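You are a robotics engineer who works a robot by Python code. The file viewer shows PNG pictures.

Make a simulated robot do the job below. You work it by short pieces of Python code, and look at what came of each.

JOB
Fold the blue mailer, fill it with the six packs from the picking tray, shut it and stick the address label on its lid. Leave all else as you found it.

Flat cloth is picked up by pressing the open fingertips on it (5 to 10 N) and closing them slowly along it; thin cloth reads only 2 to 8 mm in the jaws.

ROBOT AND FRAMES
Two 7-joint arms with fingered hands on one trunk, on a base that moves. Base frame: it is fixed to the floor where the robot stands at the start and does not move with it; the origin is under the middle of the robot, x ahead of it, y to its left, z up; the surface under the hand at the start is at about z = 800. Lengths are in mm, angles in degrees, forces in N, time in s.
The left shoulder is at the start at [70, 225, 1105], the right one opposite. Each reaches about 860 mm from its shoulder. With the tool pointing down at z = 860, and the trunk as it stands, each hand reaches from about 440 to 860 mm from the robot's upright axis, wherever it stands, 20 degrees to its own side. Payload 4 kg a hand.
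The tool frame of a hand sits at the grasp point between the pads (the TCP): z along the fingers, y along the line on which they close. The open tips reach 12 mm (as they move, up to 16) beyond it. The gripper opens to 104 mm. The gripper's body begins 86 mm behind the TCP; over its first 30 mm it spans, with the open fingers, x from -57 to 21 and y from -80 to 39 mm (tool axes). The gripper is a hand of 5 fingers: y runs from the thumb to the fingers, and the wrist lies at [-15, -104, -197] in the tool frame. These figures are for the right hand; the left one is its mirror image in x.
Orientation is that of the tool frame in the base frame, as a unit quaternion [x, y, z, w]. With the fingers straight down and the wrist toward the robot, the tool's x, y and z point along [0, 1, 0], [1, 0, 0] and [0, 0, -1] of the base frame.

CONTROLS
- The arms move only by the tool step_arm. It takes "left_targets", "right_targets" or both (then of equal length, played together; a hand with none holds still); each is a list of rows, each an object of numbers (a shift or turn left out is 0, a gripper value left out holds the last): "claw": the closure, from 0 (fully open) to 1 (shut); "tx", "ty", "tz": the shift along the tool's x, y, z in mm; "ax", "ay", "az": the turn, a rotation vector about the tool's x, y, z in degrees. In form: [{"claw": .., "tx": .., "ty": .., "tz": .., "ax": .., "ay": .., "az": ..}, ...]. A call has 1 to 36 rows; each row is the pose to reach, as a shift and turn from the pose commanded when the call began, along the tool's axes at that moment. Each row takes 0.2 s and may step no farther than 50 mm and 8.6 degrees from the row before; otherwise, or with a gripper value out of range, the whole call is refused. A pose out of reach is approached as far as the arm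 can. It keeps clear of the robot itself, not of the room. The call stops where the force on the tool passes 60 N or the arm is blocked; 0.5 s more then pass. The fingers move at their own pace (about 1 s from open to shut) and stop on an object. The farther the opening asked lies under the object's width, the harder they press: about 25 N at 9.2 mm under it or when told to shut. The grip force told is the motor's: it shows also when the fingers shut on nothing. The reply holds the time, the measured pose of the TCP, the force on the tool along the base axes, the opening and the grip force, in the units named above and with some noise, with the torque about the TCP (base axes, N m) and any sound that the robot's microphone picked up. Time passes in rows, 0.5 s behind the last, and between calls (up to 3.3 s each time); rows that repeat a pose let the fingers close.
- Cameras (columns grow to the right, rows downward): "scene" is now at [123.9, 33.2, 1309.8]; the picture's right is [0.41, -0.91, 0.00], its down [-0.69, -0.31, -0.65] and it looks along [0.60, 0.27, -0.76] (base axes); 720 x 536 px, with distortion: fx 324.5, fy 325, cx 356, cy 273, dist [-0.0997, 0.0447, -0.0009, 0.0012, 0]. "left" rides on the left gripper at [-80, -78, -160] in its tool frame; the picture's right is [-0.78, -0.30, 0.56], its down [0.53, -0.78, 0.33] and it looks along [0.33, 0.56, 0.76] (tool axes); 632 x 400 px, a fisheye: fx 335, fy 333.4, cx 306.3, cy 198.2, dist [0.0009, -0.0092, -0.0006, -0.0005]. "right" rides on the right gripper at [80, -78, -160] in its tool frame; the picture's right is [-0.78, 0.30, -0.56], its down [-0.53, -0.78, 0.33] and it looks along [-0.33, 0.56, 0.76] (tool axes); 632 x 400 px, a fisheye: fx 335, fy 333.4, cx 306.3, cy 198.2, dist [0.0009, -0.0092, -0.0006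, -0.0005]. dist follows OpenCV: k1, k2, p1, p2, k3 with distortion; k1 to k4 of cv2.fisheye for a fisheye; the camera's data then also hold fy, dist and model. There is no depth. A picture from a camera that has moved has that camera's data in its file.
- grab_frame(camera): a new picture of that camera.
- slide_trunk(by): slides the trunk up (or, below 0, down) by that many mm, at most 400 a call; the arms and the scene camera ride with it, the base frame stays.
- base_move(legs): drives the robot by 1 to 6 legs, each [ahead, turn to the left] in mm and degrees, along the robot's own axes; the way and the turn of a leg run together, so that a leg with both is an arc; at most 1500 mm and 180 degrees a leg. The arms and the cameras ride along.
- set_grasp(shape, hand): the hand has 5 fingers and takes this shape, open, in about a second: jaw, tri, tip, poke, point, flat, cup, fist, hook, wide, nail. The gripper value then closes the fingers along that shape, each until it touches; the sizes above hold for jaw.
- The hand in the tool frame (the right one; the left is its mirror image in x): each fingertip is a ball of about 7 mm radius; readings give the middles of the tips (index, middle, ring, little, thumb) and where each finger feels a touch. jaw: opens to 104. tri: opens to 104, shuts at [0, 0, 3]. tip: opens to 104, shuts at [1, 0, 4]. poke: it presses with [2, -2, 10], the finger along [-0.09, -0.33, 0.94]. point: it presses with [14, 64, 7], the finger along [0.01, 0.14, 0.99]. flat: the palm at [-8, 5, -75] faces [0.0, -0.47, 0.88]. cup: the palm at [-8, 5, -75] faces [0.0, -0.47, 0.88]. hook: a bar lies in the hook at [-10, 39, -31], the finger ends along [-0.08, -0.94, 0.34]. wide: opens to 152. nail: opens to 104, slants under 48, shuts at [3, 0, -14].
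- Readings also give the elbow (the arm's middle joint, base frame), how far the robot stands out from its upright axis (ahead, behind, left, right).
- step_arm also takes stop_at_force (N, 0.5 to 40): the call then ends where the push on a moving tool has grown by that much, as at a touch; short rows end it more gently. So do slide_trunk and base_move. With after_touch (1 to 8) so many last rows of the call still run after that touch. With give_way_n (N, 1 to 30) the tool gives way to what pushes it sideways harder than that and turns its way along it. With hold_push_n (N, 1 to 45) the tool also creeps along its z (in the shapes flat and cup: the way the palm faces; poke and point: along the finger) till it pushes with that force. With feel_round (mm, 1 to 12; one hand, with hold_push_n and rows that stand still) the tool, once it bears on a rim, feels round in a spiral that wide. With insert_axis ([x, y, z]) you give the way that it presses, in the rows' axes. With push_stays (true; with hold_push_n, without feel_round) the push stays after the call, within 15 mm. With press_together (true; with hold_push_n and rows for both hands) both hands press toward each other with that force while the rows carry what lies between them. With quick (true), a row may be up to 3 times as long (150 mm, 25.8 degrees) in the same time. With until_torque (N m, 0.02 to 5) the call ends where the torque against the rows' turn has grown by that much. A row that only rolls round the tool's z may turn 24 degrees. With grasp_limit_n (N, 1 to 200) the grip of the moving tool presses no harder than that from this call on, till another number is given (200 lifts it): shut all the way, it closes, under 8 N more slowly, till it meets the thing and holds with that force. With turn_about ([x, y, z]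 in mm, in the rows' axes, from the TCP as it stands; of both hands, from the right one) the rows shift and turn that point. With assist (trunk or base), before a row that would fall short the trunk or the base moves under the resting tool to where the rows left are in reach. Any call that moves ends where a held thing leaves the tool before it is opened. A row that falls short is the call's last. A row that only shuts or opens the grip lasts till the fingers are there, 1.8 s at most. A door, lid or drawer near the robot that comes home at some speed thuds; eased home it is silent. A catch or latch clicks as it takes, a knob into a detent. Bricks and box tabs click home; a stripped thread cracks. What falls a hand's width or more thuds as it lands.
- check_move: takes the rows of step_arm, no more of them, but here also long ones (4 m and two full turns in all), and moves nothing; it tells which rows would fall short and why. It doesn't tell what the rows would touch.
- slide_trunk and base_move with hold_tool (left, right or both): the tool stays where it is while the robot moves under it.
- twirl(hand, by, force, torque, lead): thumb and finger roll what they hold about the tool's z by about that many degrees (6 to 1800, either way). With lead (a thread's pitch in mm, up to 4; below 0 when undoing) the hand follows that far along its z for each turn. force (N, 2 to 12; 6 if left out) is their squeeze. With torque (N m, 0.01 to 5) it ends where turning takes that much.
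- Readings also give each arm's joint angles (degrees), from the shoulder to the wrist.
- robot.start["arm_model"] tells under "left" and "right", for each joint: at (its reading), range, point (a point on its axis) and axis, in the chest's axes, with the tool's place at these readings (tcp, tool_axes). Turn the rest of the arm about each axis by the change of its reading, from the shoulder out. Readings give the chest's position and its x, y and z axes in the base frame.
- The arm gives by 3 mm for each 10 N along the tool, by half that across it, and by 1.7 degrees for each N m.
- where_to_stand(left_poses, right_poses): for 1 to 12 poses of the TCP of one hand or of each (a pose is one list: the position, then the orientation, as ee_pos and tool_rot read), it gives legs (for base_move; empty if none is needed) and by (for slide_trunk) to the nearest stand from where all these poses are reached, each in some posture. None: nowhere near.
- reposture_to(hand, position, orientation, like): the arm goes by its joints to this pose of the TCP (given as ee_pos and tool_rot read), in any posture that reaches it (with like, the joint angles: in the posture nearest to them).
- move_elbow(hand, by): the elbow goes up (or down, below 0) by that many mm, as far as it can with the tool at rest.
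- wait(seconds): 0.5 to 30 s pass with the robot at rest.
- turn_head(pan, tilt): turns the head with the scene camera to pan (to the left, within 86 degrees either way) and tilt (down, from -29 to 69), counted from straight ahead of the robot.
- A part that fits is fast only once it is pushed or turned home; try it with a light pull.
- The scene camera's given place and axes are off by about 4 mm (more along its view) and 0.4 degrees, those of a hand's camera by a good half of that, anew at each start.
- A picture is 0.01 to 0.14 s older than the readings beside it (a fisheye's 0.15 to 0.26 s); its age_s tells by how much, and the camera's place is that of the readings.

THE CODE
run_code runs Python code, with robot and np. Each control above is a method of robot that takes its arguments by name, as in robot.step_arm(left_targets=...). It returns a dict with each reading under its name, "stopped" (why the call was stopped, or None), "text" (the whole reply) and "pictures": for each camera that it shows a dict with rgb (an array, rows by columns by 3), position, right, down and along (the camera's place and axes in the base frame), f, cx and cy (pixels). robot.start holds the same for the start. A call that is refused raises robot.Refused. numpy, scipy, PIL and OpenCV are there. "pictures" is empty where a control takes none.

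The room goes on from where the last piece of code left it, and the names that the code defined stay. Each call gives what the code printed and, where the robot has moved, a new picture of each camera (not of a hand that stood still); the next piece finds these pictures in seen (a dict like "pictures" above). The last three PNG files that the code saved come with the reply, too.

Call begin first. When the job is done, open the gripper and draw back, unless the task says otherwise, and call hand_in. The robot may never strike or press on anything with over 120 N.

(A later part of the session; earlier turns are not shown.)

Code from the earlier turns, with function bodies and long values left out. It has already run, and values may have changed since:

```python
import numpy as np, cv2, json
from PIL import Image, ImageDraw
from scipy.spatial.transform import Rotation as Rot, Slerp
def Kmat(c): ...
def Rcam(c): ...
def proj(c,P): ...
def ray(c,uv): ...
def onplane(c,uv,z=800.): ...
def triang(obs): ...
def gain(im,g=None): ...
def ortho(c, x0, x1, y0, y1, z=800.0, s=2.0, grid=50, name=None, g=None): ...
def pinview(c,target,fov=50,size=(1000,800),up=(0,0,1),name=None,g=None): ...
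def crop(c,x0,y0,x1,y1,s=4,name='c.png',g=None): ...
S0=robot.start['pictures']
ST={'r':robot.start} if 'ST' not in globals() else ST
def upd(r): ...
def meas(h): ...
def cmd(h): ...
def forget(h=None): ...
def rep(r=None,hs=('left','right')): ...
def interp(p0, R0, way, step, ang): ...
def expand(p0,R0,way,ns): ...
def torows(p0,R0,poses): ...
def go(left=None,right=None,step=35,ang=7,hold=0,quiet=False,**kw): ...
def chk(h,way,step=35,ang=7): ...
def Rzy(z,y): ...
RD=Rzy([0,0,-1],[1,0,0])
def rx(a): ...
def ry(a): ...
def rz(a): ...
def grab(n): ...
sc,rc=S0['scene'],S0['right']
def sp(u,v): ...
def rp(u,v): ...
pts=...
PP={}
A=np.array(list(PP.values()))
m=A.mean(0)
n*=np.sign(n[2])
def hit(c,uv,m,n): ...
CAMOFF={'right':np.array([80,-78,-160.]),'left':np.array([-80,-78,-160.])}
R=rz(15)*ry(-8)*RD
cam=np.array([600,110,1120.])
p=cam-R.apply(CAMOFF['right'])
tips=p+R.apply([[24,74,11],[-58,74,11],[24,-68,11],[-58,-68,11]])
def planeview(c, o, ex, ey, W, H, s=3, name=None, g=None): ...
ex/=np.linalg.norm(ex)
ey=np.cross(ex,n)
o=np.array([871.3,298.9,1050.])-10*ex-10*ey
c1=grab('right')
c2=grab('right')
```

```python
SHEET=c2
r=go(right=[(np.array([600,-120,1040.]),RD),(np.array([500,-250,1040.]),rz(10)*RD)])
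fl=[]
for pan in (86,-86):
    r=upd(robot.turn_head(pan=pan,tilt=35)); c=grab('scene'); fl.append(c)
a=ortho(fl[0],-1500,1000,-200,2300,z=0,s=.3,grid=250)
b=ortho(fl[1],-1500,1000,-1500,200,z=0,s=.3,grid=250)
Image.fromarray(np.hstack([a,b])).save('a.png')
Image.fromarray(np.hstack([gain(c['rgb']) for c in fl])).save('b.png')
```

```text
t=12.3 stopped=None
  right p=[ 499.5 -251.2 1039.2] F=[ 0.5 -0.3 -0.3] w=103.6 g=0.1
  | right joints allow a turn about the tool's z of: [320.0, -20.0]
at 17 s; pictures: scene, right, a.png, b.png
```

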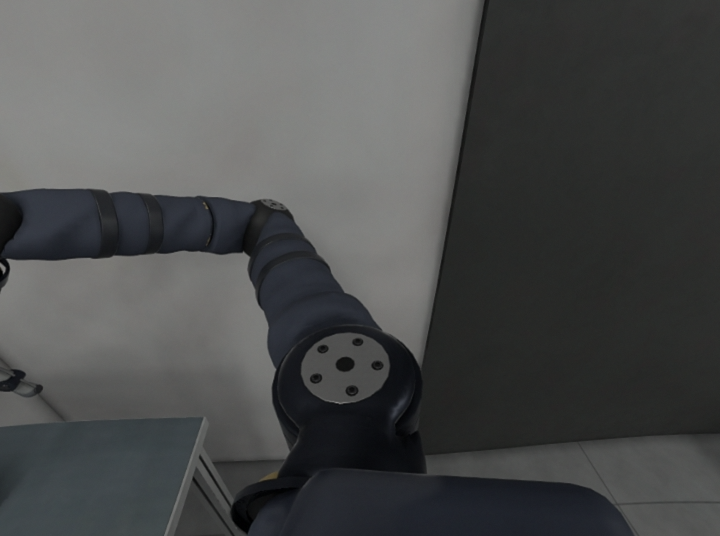

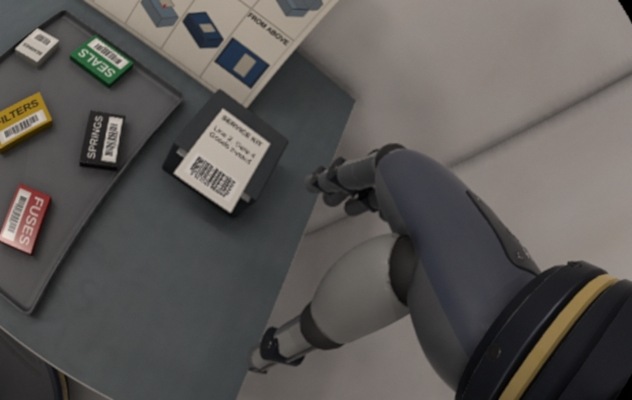

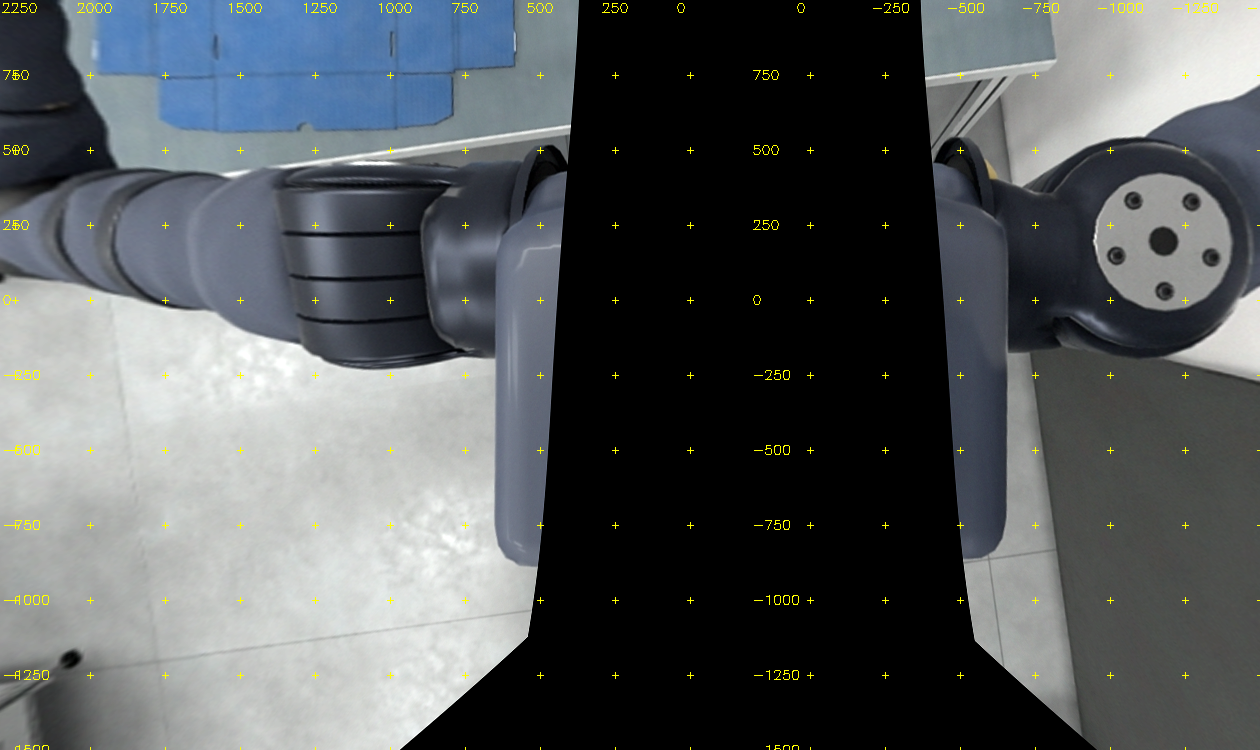

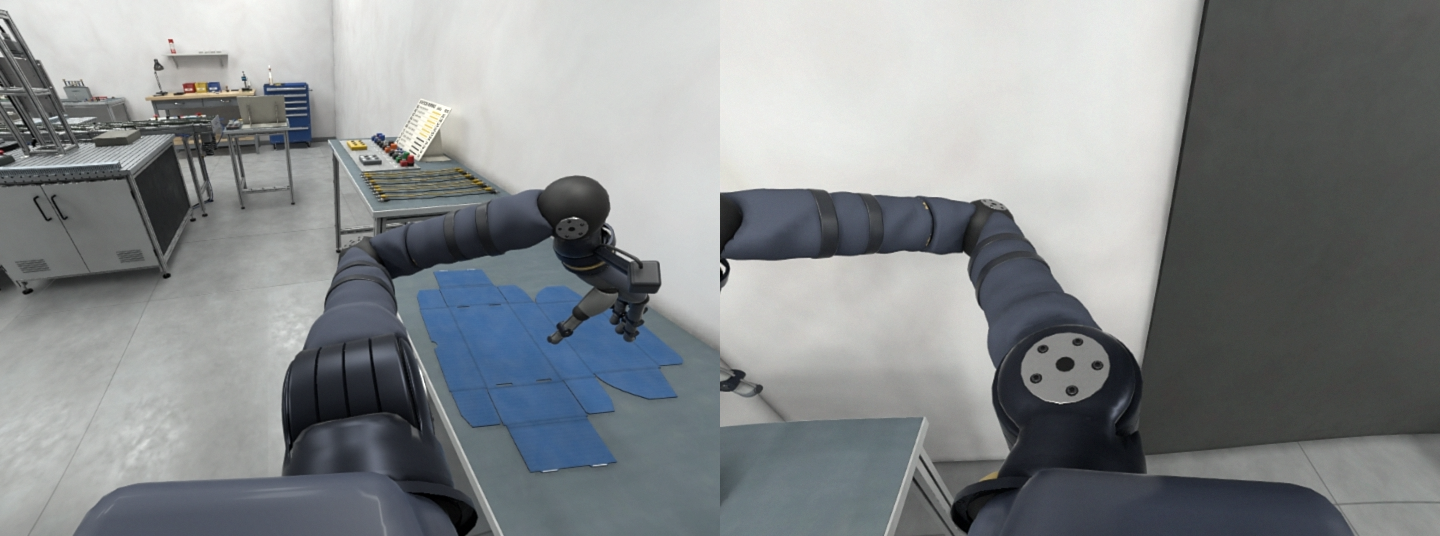

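```python
r=upd(robot.turn_head(pan=0,tilt=50)); print(r['stands out'])
r=upd(robot.base_move(legs=[[-170,0],[0,90],[570,0],[0,-90]])); forget()
print(r['text'])
```

```text
[577.0, 270.0, 621.0, 590.0]
clock: 31.0
left_ee_pos: [261.8, 949.0, 1005.1]
left_tool_rot: [0.712, 0.702, -0.001, -0.001]
left_wrist_force: [1.1, -0.5, -0.6]
left_ft_torque: [0.03, -0.03, -0.01]
left_gripper_width: 103.7
left_gripper_force: 0.0
left_shape: jaw
left_fingertips: [[-6.6, 57.7, 3.3], [11.3, 58.8, 3.9], [27.5, 60.2, -0.6], [43.7, 56.6, -19.4], [0.3, -58.7, 2.1]]
left_joint angles: [11.9, 75.1, 16.2, 127.3, 73.6, -90.6, 31.9]
left_elbow: [-60.1, 1117.8, 1042.4]
right_ee_pos: [322.7, 314.7, 1037.8]
right_tool_rot: [0.647, 0.762, 0.002, 0.0]
right_wrist_force: [-0.2, -1.0, 1.2]
right_ft_torque: [0.01, 0.01, -0.01]
right_gripper_width: 103.6
right_gripper_force: 0.0
right_shape: jaw
right_fingertips: [[6.2, 57.7, 2.7], [-11.7, 58.8, 3.7], [-28.3, 59.2, -0.3], [-43.1, 56.8, -18.5], [0.0, -58.8, 1.3]]
right_joint angles: [86.8, 64.3, -62.5, 120.0, -104.8, 85.2, -136.6]
right_elbow: [47.4, 53.4, 1113.3]
trunk travel left (down, up): [-610.0, 330.0]
robot x, y, heading: [-172.6, 570.3, -0.9]
stands out: [578.0, 270.0, 621.0, 590.0]
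chest position: [-172.5, 571.9, 1114.5]
chest axes: [[0.9999, -0.0138, 0.0002], [0.0138, 0.9999, 0.0], [-0.0002, 0.0, 1.0]]
head pan, tilt: [-0.1, 50.0]
at 31 s; pictures: scene, right, left
```

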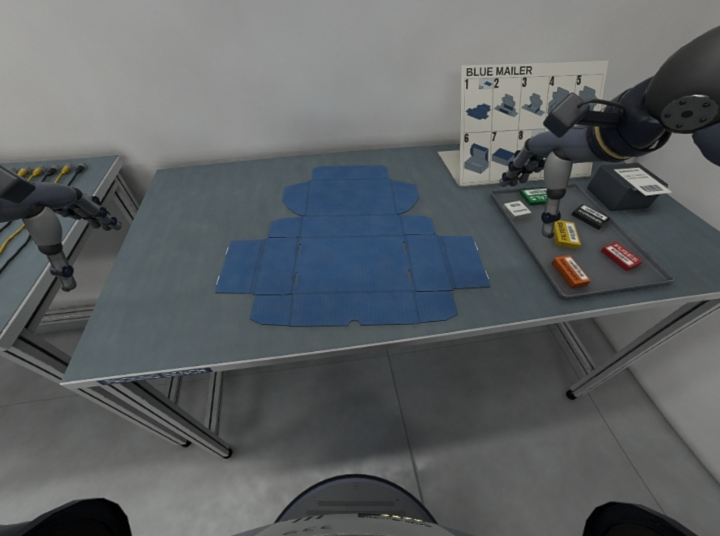

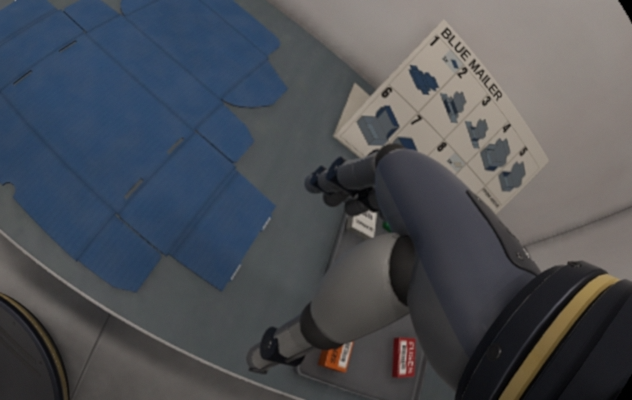

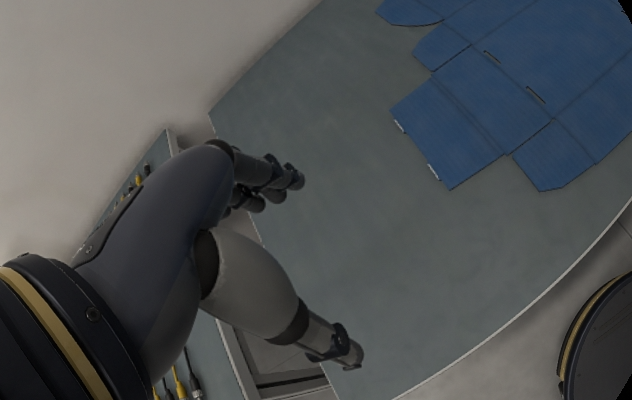

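```python
S1={k:grab(k) for k in ('scene','left','right')}
ortho(S1['scene'],150,900,200,1100,s=1.5,name='a.png')
ortho(S1['right'],230,850,230,880,s=1.7,name='b.png')
ortho(S1['left'],230,700,500,1100,s=1.7,name='c.png')
```

```text
at 31 s; pictures: a.png, b.png, c.png
```

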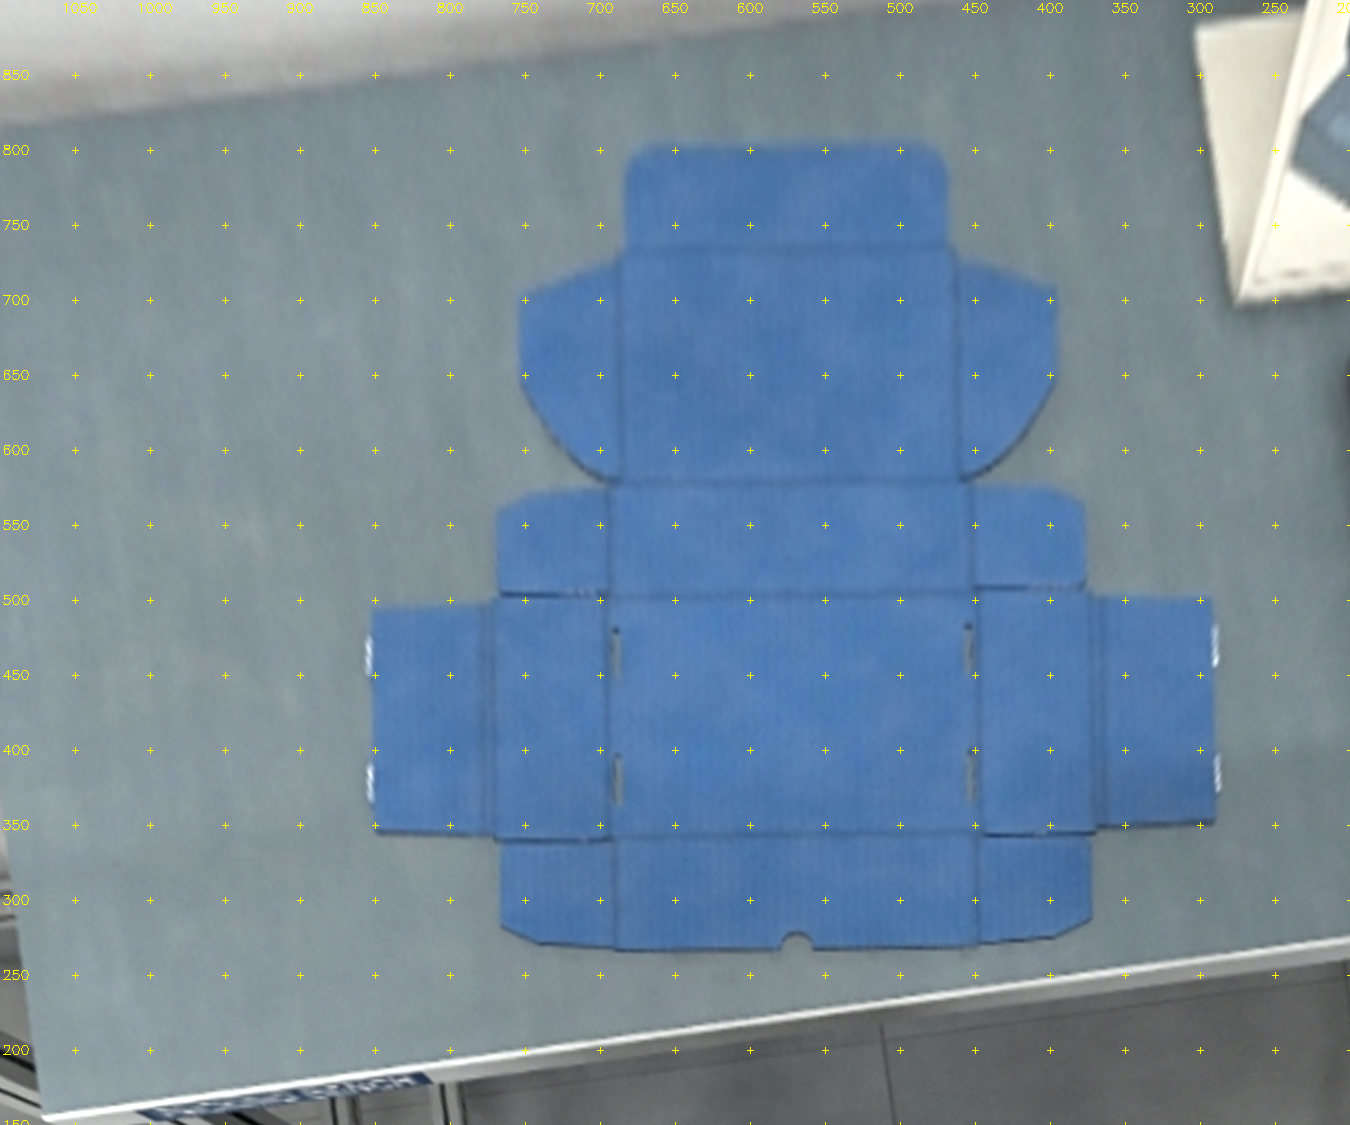

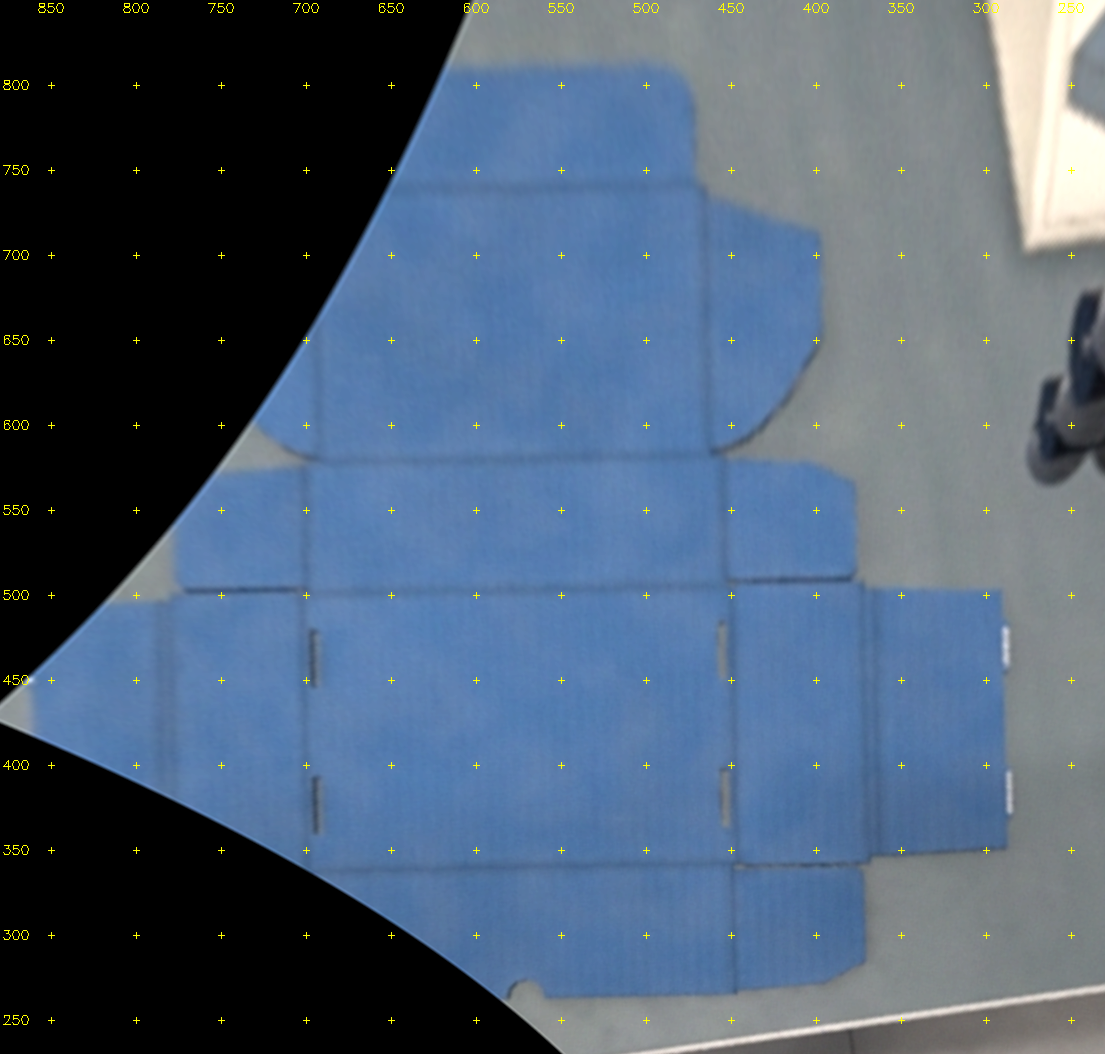

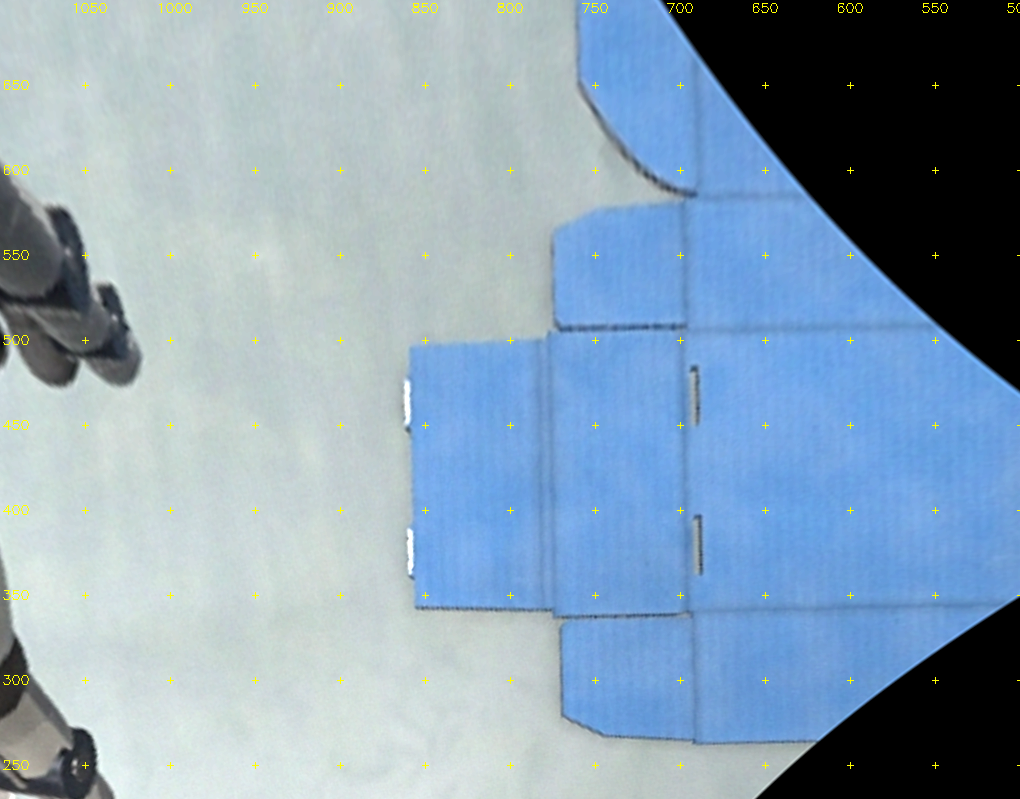

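```python
Rl=rz(-90)*RD; Rr=rz(90)*RD
wl=[(np.array([330,700,1020.]),rz(-70)*RD)];wr=[(np.array([330,430,1020.]),rz(70)*RD)]
print(chk('left',wl));print(chk('right',wr))
```

```text
every row is in reach
left fingertips at the last pose, as now bent (base frame): [[344.0, 643.0, 1019.0], [361.0, 648.0, 1018.0], [377.0, 653.0, 1022.0], [390.0, 661.0, 1041.0], [310.0, 755.0, 1020.0]]
right hand would fall short: row 1 (row 1: joint 7 at its end (1 is at the shoulder); short by 44.0 mm and 23.0 degrees; another posture of the arm reaches the last pose; with assist the robot looks for a place from which the rows are in reach)
right fingertips at the last pose, as now bent (base frame): [[345.0, 487.0, 1017.0], [361.0, 482.0, 1016.0], [377.0, 476.0, 1020.0], [391.0, 469.0, 1039.0], [311.0, 375.0, 1018.0]]
at 31 s; pictures: scene
```

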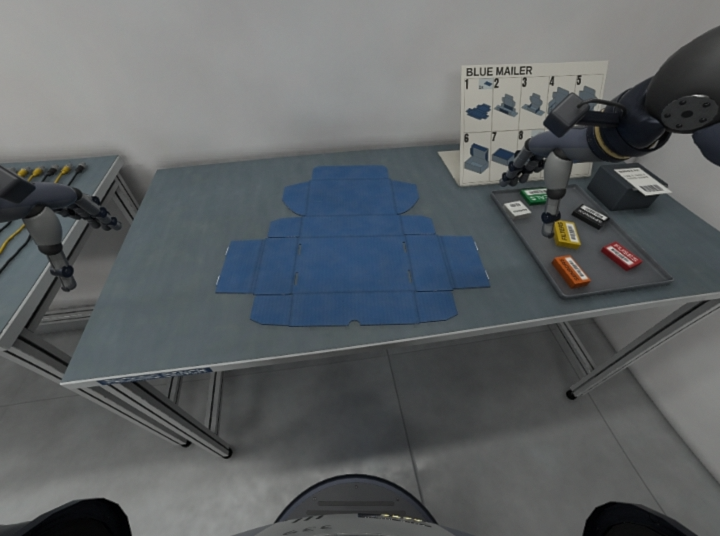

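```python
lib3=r'''
from scipy.optimize import least_squares
AM=robot.start['arm_model']
def chest(r=None):
    r=r or ST['r'];return np.array(r['chest position'],float),np.array(r['chest axes'],float).T
def _rod(a,t):
    K=np.array([[0,-a[2],a[1]],[a[2],0,-a[0]],[-a[1],a[0],0]]);return np.eye(3)+np.sin(t)*K+(1-np.cos(t))*K@K
_AM={h:(np.array(AM[h]['at']),np.array(AM[h]['point']),np.array(AM[h]['axis'])/np.linalg.norm(AM[h]['axis'],axis=1,keepdims=True),np.array(AM[h]['tcp']),np.array(AM[h]['tool_axes']).T,np.array(AM[h]['range'])) for h in AM}
def fk(h,q,ch=None):
    at,pt,ax,tcp,TA,_=_AM[h];c,C=ch or chest()
    R=np.eye(3);t=np.zeros(3);pts=[]
    for i in range(7):
        pts.append(R@pt[i]+t)
        Ri=_rod(ax[i],np.radians(q[i]-at[i]));ti=pt[i]-Ri@pt[i]
        t=R@ti+t;R=R@Ri
    return c+C@(R@tcp+t),C@R@TA,c+np.array(pts)@C.T
def joints(h): return np.array(ST['r'][h+'_joint angles'],float)
def ik(h,p,R,q0=None,ch=None,w=0.02,marg=3):
    q0=joints(h) if q0 is None else np.asarray(q0,float);rg=_AM[h][5];Rm=R.as_matrix();ch=ch or chest()
    lo,hi=rg[:,0]+marg,rg[:,1]-marg
    def f(q):
        a,B,_=fk(h,q,ch)
        return np.r_[a-p,Rot.from_matrix(B@Rm.T).as_rotvec()*200,w*(q-q0)]
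    s=least_squares(f,np.clip(q0,lo+.01,hi-.01),bounds=(lo,hi),max_nfev=60)
    return s.x,np.linalg.norm(s.fun[:6])
'''
open('lib3.py','w').write(lib3); exec(lib3)
for h in('left','right'):
    a,B,pts=fk(h,joints(h));print(a,meas(h)[0],pts[3],ST['r'][h+'_elbow'])
ql,e=ik('left',*wl[0]);print(ql,e,fk('left',ql)[2][3])
for s in ([40,50,-20,110,70,-80,30],[40,50,-20,110,-70,-80,30],[40,50,20,110,-70,-80,-30]):
    q,e=ik('right',*wr[0],q0=s);print(q,e,fk('right',q)[2][3])
```

```text
[ 261.7  948.  1006.5] [ 261.8  949.  1005.1] [ -60.  1115.6 1040.9] [-60.1, 1117.8, 1042.4]
[ 323.8  315.2 1037.4] [ 322.7  314.7 1037.8] [  49.5   53.9 1115. ] [47.4, 53.4, 1113.3]
[  59.2   28.6  -23.8  105.2   78.9 -105.8  -13.3] 0.014291619877389425 [164.2 943.  980.2]
[ 63.1  33.8 -31.1 103.7  84.4 -99.3 -14.3] 0.009232922871473984 [ 149.2  167.4 1003.1]
[  57.3   22.7  -18.   103.7   74.3 -112.   -16.8] 0.02062197187090476 [161.1 220.5 965.1]
[  57.3   22.7  -18.   103.7   74.3 -112.   -16.8] 0.023329622962086977 [161.1 220.5 965.1]
at 31 s; pictures: none, as the robot has not moved
```

```python
pR=np.array([300,300,1030.]);RR=rz(30)*RD
q,e=ik('right',pR,RR,q0=[40,50,-20,110,70,-80,10]);print(q,e)
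r=upd(robot.reposture_to(hand='right',position=pR.tolist(),orientation=RR.as_quat().tolist(),like=q.tolist()));forget();rep()
print(joints('right'))
wl=[(np.array([330,720,990.]),rz(-70)*RD)];wr=[(np.array([330,420,990.]),rz(70)*RD)]
r=go(left=wl,right=wr);print(joints('left'),joints('right'),r['chest position'])
```

```text
[ 53.4  55.7 -19.3 119.1  77.8 -97.5  14.5] 0.0038654484663519636
t=36.2 stopped=None
  left p=[ 262.1  949.1 1004.9] F=[-0.1 -0.3 -0.3] w=103.7 g=0.0
  right p=[ 299.6  300.4 1030.7] F=[ 0.1 -0.7  1.5] w=103.6 g=0.1
[ 60.3  62.8 -30.3 118.9  82.4 -89.6  16.2]
t=38.8 stopped=None
  left p=[329.2 719.  992.2] F=[-0.3  0.  -0.6] w=103.7 g=0.1
  right p=[331.1 420.3 991.4] F=[-0.3  0.1  0. ] w=103.6 g=0.0
  | left joints allow a turn about the tool's z of: [150.0, -200.0]
  | right joints allow a turn about the tool's z of: [200.0, -150.0]
[ 59.2  39.8 -32.4 106.8  85.4 -94.2 -15.5] [ 63.6  41.3 -39.3 104.9  88.4 -90.  -16.8] [-173.2, 571.8, 1113.1]
at 39 s; pictures: scene, right, left
```

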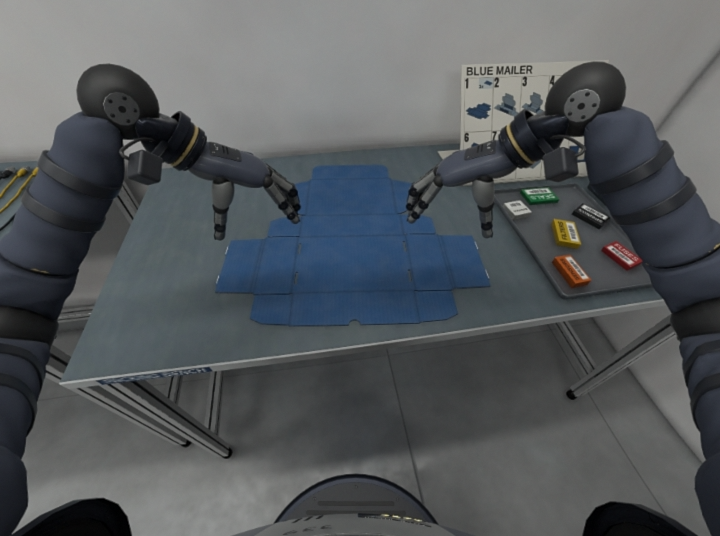

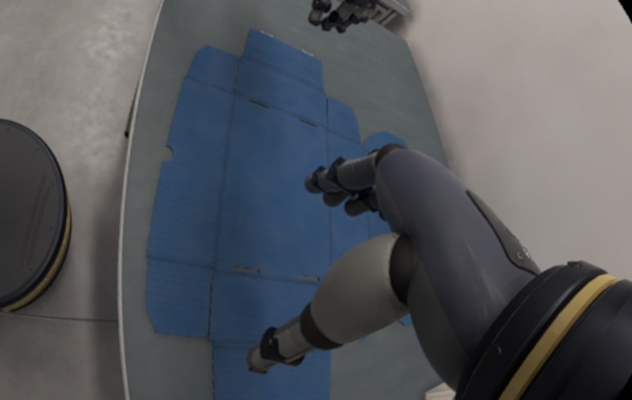

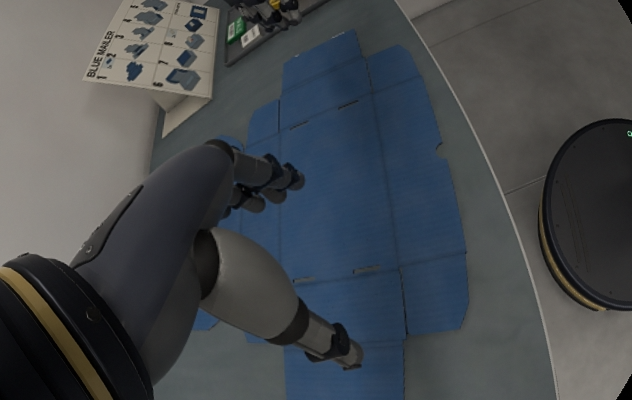

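```python
r=go(right=[(np.array([330,330,990.]),rz(50)*RD)],quiet=True)
Rs=ry(25)*rz(-90)*rx(0)*RD
Rs=Rs*rx(-25)
ps=np.array([260,560,1100.])
q,e=ik('left',ps,Rs);print(q,e, Rs.as_matrix()*100)
Rs2=ry(25)*rz(-90)*RD*rx(25)
q,e=ik('left',ps,Rs2);print(q,e, Rs2.as_matrix()*100)
print(chk('left',[(ps,Rs)]));print(chk('left',[(ps,Rs2)]))
```

```text
[ 62.6  19.4 -28.9  99.2 105.2 -87.4  -2.1] 0.002723436653730668 [[ 90.6  17.9 -38.3]
 [  0.  -90.6 -42.3]
 [-42.3  38.3 -82.1]]
[  97.2    7.4  -66.5   69.5  118.2 -112.   -11.1] 0.023671797265844948 [[ 90.6 -17.9 -38.3]
 [  0.  -90.6  42.3]
 [-42.3 -38.3 -82.1]]
every row is in reach
left fingertips at the last pose, as now bent (base frame): [[263.0, 506.0, 1125.0], [279.0, 504.0, 1117.0], [296.0, 505.0, 1113.0], [316.0, 516.0, 1122.0], [248.0, 612.0, 1078.0]]
every row is in reach
left fingertips at the last pose, as now bent (base frame): [[243.0, 508.0, 1080.0], [258.0, 508.0, 1072.0], [274.0, 505.0, 1067.0], [296.0, 500.0, 1078.0], [269.0, 614.0, 1123.0]]
at 40 s; pictures: scene, right
```

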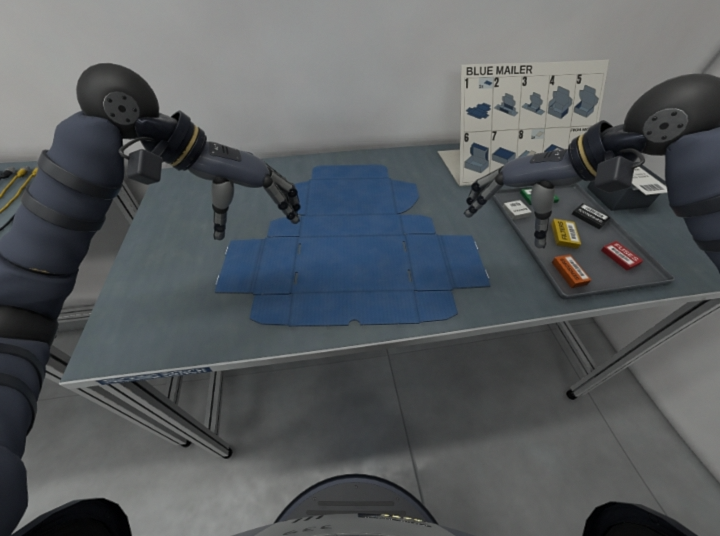

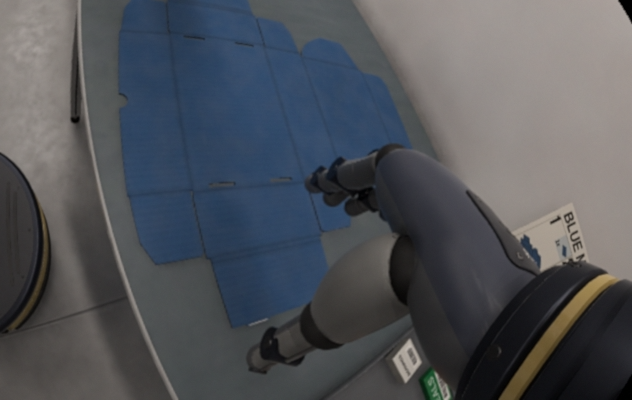

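```python
r=go(left=[(ps,Rs)],quiet=True);r=upd(robot.turn_head(pan=0,tilt=30))
def claw(h,v,n=1,**kw):
    return go(**{h:[(*cmd(h),v)]},hold=n,quiet=True,**kw)
def shape(h,s):
    return upd(robot.set_grasp(shape=s,hand=h))
def handview(h='left'):
    c=grab('scene');p,R=meas(h);M=R.as_matrix()
    im=planeview(c,p+M@[0,-140,-200],M[:,1],M[:,2],270,230,1.7,g=2.0).copy()
    for y in range(-120,121,20):
        for z in range(-180,21,20):
            cv2.circle(im,(int((y+140)*1.7),int((z+200)*1.7)),2 if (y==0 and z==0) else 1,(255,0,0) if (y==0 or z==0) else (255,255,0),-1)
    return im
tiles=[];TIPS={}
for s,vs in [('jaw',(0,.5,1)),('nail',(0,.6,.8,1)),('tip',(1,)),('poke',(0,)),('point',(0,)),('flat',(0,1)),('wide',(0,.5)),('hook',(0,1)),('tri',(1,)),('fist',(0,))]:
    shape('left',s)
    for v in vs:
        r=claw('left',v,n=5)
        im=handview();cv2.putText(im,'%s %.1f'%(s,v),(250,20),0,.7,(255,0,0),2);tiles.append(im)
        TIPS[s,v]=np.array(r['left_fingertips']);print(s,v,r['left_gripper_width'],r['left_fingertips'])
    claw('left',0,n=3)
def mosaic(t,nc,name):
    t=list(t)
    while len(t)%nc: t.append(np.zeros_like(t[0]))
    Image.fromarray(np.vstack([np.hstack(t[i:i+nc]) for i in range(0,len(t),nc)])).save(name)
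mosaic(tiles[:9],3,'a.png');mosaic(tiles[9:],3,'b.png')
```

```text
jaw 0 103.7 [[-6.6, 57.7, 3.3], [11.3, 58.8, 3.9], [27.5, 60.2, -0.6], [43.7, 56.6, -19.4], [0.3, -58.7, 2.1]]
jaw 0.5 51.3 [[-6.4, 32.8, 3.9], [10.8, 33.2, 4.0], [26.5, 34.2, -0.5], [41.8, 35.1, -11.7], [0.4, -32.9, 3.2]]
jaw 1 0.2 [[-4.6, 0.7, 3.1], [11.8, 5.6, 3.2], [27.3, 4.0, 0.2], [43.1, 5.7, -11.6], [3.4, 4.2, -0.4]]
nail 0 98.2 [[0.1, 57.7, 1.5], [9.7, -3.9, -46.8], [25.6, -6.9, -55.1], [35.9, -7.7, -62.2], [-0.3, -58.8, 1.8]]
nail 0.6 41.6 [[-0.9, 28.2, -13.5], [9.7, -3.9, -46.8], [25.6, -6.9, -55.1], [36.9, -8.8, -62.5], [-1.4, -28.7, -13.9]]
nail 0.8 19.6 [[-3.5, 17.5, -12.9], [9.7, -3.9, -46.8], [25.6, -6.9, -55.1], [36.0, -8.1, -62.5], [-2.5, -18.3, -15.4]]
nail 1 0.0 [[-5.3, 2.4, -14.1], [9.4, -4.4, -56.8], [25.9, -6.5, -63.6], [35.5, -7.2, -69.3], [-2.8, -6.1, -15.5]]
tip 1 15.7 [[0.3, 25.3, 4.3], [9.2, -3.5, -47.4], [25.1, -6.8, -55.0], [36.7, -7.9, -61.8], [0.0, -5.3, 2.5]]
poke 0 0.0 [[-4.1, -0.5, 3.8], [9.1, -4.5, -47.0], [24.1, -6.6, -54.2], [37.4, -9.0, -61.8], [-5.9, -2.9, -40.0]]
point 0 0.0 [[-13.2, 59.0, 2.7], [10.1, -6.6, -56.6], [25.0, -9.7, -62.9], [37.3, -9.9, -67.4], [-17.6, 31.6, -27.1]]
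flat 0 0.0 [[-11.0, 92.4, -20.7], [10.6, 105.8, -18.7], [31.8, 97.4, -23.9], [54.4, 75.9, -36.1], [-39.7, 56.2, -46.6]]
flat 1 0.0 [[-11.1, 94.0, -20.9], [10.6, 105.8, -18.7], [31.8, 97.4, -23.9], [54.4, 75.9, -36.1], [-39.7, 56.2, -46.6]]
wide 0 151.6 [[-6.6, 81.5, -15.3], [11.1, 84.6, -13.3], [28.0, 83.8, -16.9], [46.4, 78.0, -37.5], [-0.7, -82.7, -15.3]]
wide 0.5 75.1 [[-6.2, 45.0, 4.3], [11.3, 44.9, 4.3], [27.2, 45.7, -0.3], [43.5, 46.7, -13.7], [-0.4, -46.5, 3.0]]
hook 0 40.0 [[-7.6, 33.0, -17.3], [9.7, 36.3, -9.8], [28.8, 32.3, -16.5], [47.3, 20.9, -29.6], [-49.7, 49.2, -42.8]]
hook 1 0.0 [[-7.1, 2.4, -58.8], [9.6, 2.7, -57.3], [28.0, -0.1, -59.7], [43.9, -1.5, -64.3], [-39.7, 53.5, -43.2]]
tri 1 0.0 [[-7.9, 12.9, 4.2], [7.4, 3.7, 4.2], [24.4, -6.2, -56.0], [35.8, -7.8, -62.4], [0.3, -5.6, 2.4]]
fist 0 0.0 [[-5.2, -5.2, -57.1], [8.9, -6.7, -57.4], [24.6, -10.1, -62.1], [37.4, -10.0, -65.6], [-20.3, 18.2, -19.3]]
at 127 s; pictures: scene, left, a.png, b.png
```

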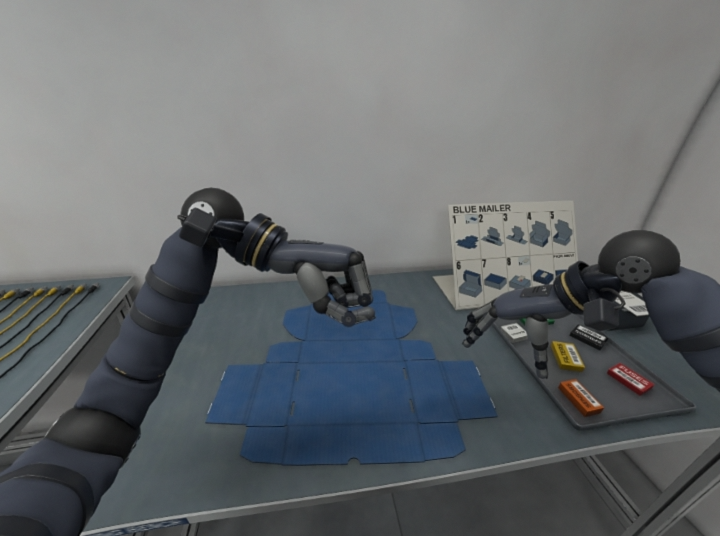

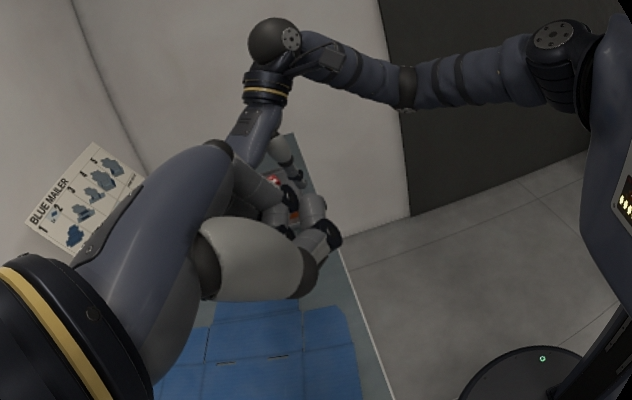

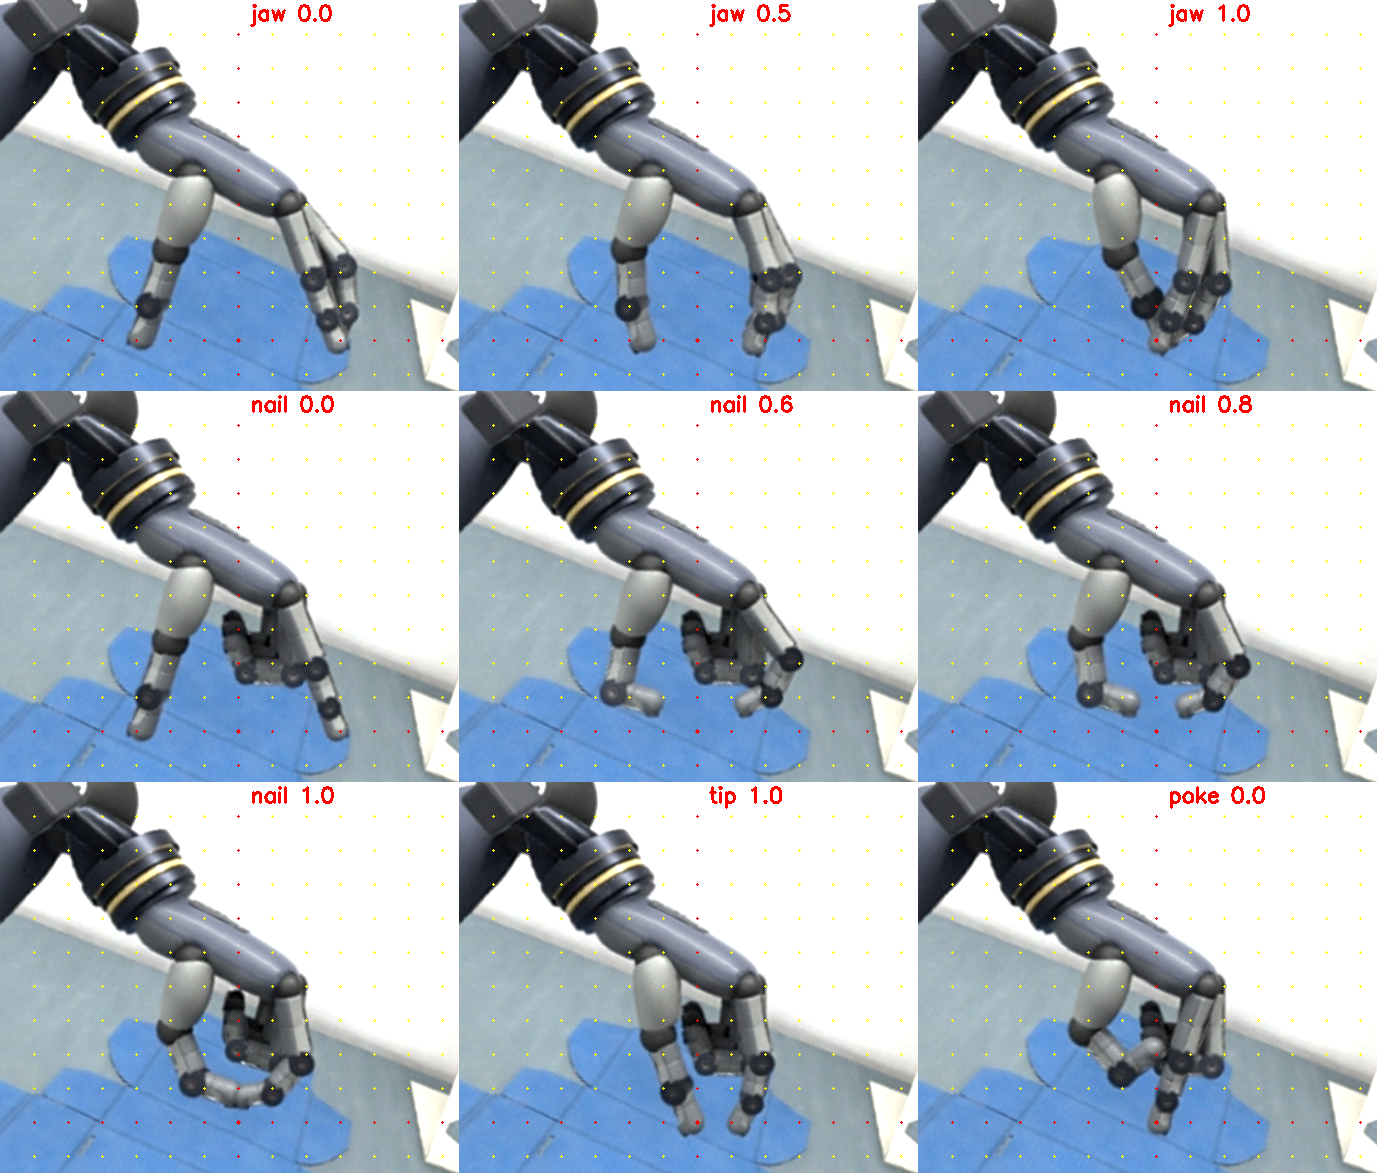

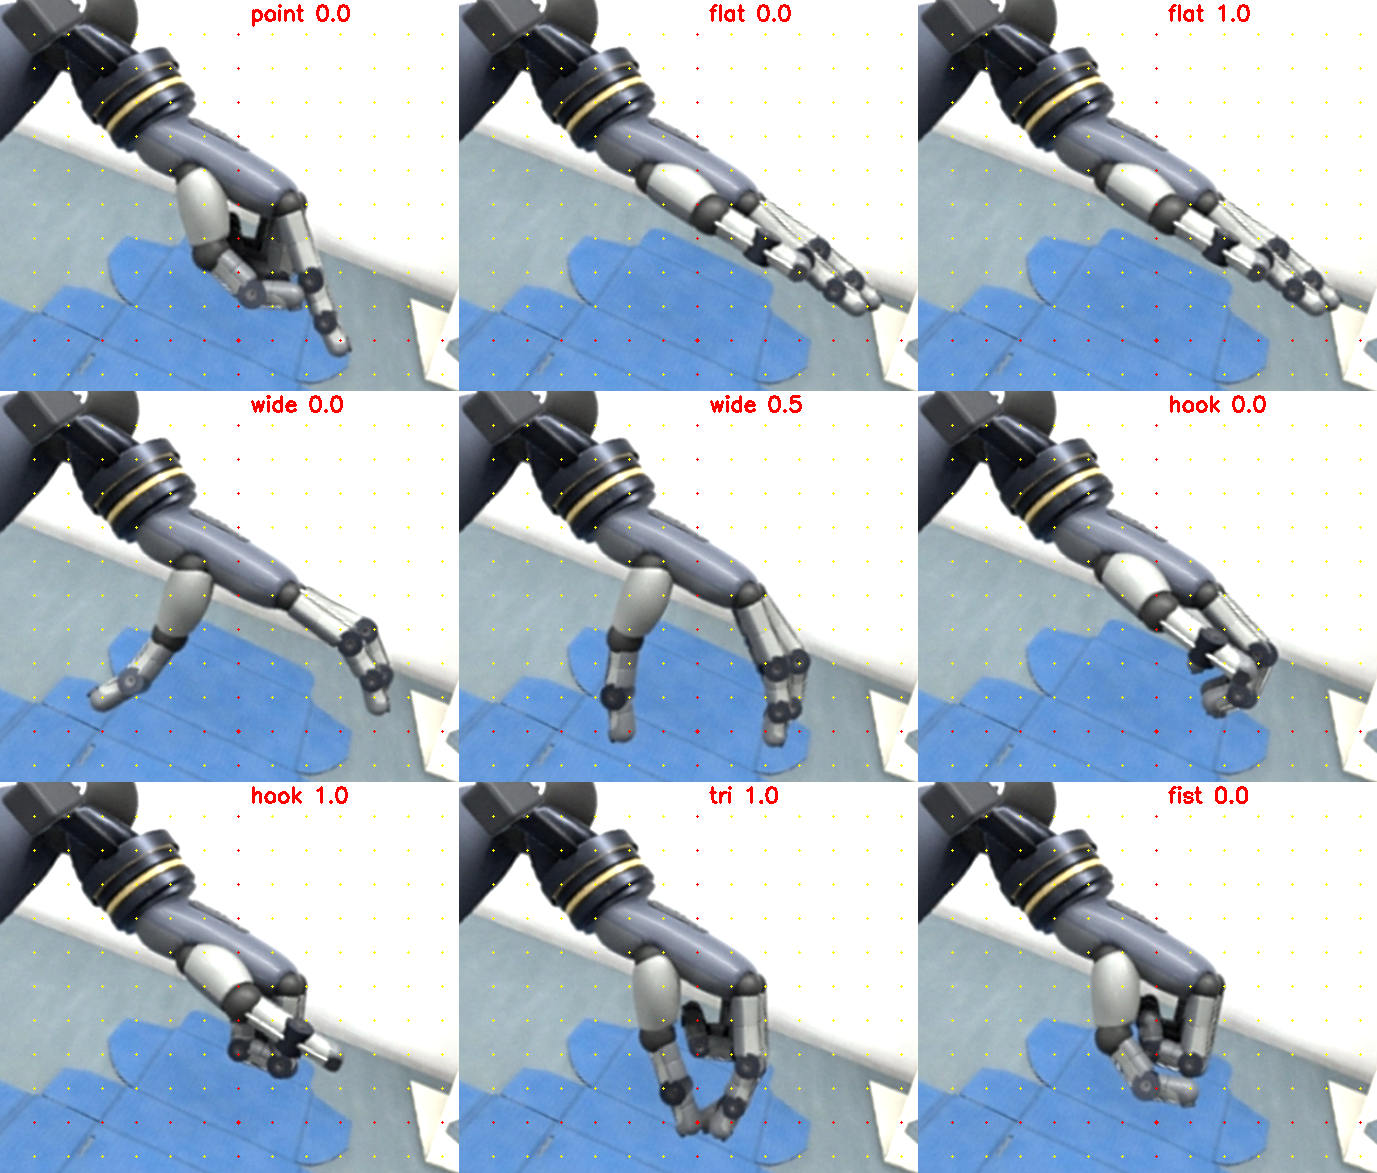

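```python
def tipsw(h,r=None):
    r=r or ST['r'];p=np.array(r[h+'_ee_pos']);R=Rot.from_quat(r[h+'_tool_rot'])
    return p+R.apply(np.array(r[h+'_fingertips']))
def force(h,r=None):
    r=r or ST['r'];return np.array(r.get(h+'_mean force',r[h+'_wrist_force']),float)
def touch(h,d,dist,F=2.,step=2.5,**kw):
    p,R=cmd(h);d=np.asarray(d,float);d/=np.linalg.norm(d)
    return go(**{h:[(p+d*dist,R)]},step=step,stop_at_force=F,**kw)
r=upd(robot.turn_head(pan=0,tilt=48))
shape('left','poke');shape('right','poke')
RL=rz(-45)*RD;RR=rz(45)*RD
r=go(left=[(np.array([380,800,950.]),RL),(np.array([420,920,835.]),RL)],right=[(np.array([380,350,950.]),RR),(np.array([420,245,835.]),RR)])
for h in('left','right'):
    r=touch(h,[0,0,-1],35,F=2.5); r=upd(robot.wait(seconds=.6)); print(h,tipsw(h)[0],force(h))
    print(r['text'] if h=='left' else '')
    go(**{h:[(cmd(h)[0]+[0,0,25],cmd(h)[1])]},quiet=True)
```

```text
t=135.1 stopped=None
  left p=[419.3 920.3 837.8] F=[-0.2  0.7  1.3] w=0.0 g=0.1
  right p=[422.4 243.1 834.3] F=[-0.7  0.5 -1.1] w=0.0 g=0.1
  | left joints allow a turn about the tool's z of: [90.0, -210.0]
  | right joints allow a turn about the tool's z of: [210.0, -90.0]
t=138.2 stopped=stopped in row 13 (left hand): the force on the tool changed by as much as was asked; the commanded pose now lies on the row's line, as far along as the tool got
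  left p=[420.9 919.2 811.8] F=[-0.1 -0.1  1.2] w=0.0 g=0.1
  | left_touch: [[-4.4, 3.8, 11.1], -, -, -, -]
  | left joints allow a turn about the tool's z of: [90.0, -120.0]
  | stopped in row 13 (left hand): the force on the tool changed by as much as was asked; the commanded pose now lies on the row's line, as far along as the tool got
left [420.3 915.9 808.4] [ 0.2 -0.1  1.8]
clock: 138.8
left_ee_pos: [420.9, 918.9, 811.8]
left_tool_rot: [0.924, 0.382, 0.002, 0.001]
left_wrist_force: [-0.1, 0.4, 0.9]
left_mean force: [0.19, -0.09, 1.83]
left_ft_torque: [0.01, 0.01, -0.01]
left_gripper_width: 0.0
left_gripper_force: 0.1
left_shape: poke
left_fingertips: [[-2.5, 1.7, 3.4], [9.2, -2.1, -46.6], [25.6, -7.0, -55.2], [36.5, -9.3, -61.1], [-5.9, -2.8, -40.8]]
left_touch: [[-5.3, 2.6, 10.4], -, -, -, -]
left_joint angles: [38.7, 50.7, -27.0, 81.3, 78.1, -70.9, -35.9]
left_elbow: [53.8, 1042.0, 956.1]
right_ee_pos: [422.1, 243.1, 834.5]
right_tool_rot: [0.382, 0.924, 0.001, 0.001]
right_wrist_force: [-0.3, -0.5, -0.6]
right_mean force: [0.09, -0.2, -0.36]
right_ft_torque: [-0.03, 0.0, -0.01]
right_gripper_width: 0.0
right_gripper_force: 0.1
right_shape: poke
right_fingertips: [[1.8, -0.9, 3.8], [-9.0, -4.1, -47.2], [-25.2, -8.6, -54.7], [-37.3, -9.4, -62.1], [5.9, -2.5, -41.2]]
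right_joint angles: [46.4, 50.8, -36.1, 82.7, 80.0, -70.0, -31.0]
right_elbow: [60.7, 97.6, 972.7]
trunk travel left (down, up): [-608.0, 332.0]
robot x, y, heading: [-172.6, 570.3, -0.9]
stands out: [660.0, 270.0, 549.0, 549.0]
chest position: [-172.8, 571.1, 1113.6]
chest axes: [[0.9999, -0.0137, 0.0], [0.0137, 0.9999, 0.0002], [0.0, -0.0002, 1.0]]
head pan, tilt: [-0.1, 47.9]
t=142.3 stopped=stopped in row 11 (right hand): the force on the tool changed by as much as was asked; the commanded pose now lies on the row's line, as far along as the tool got
  right p=[423.2 241.7 811.5] F=[-0.1 -0.1  2. ] w=0.0 g=0.1
  | right_touch: [[4.7, 3.0, 11.7], -, -, -, -]
  | right joints allow a turn about the tool's z of: [120.0, -80.0]
  | stopped in row 11 (right hand): the force on the tool changed by as much as was asked; the commanded pose now lies on the row's line, as far along as the tool got
right [422.  243.3 808. ] [-0.8 -0.3  2. ]
at 144 s; pictures: scene, right, left
```

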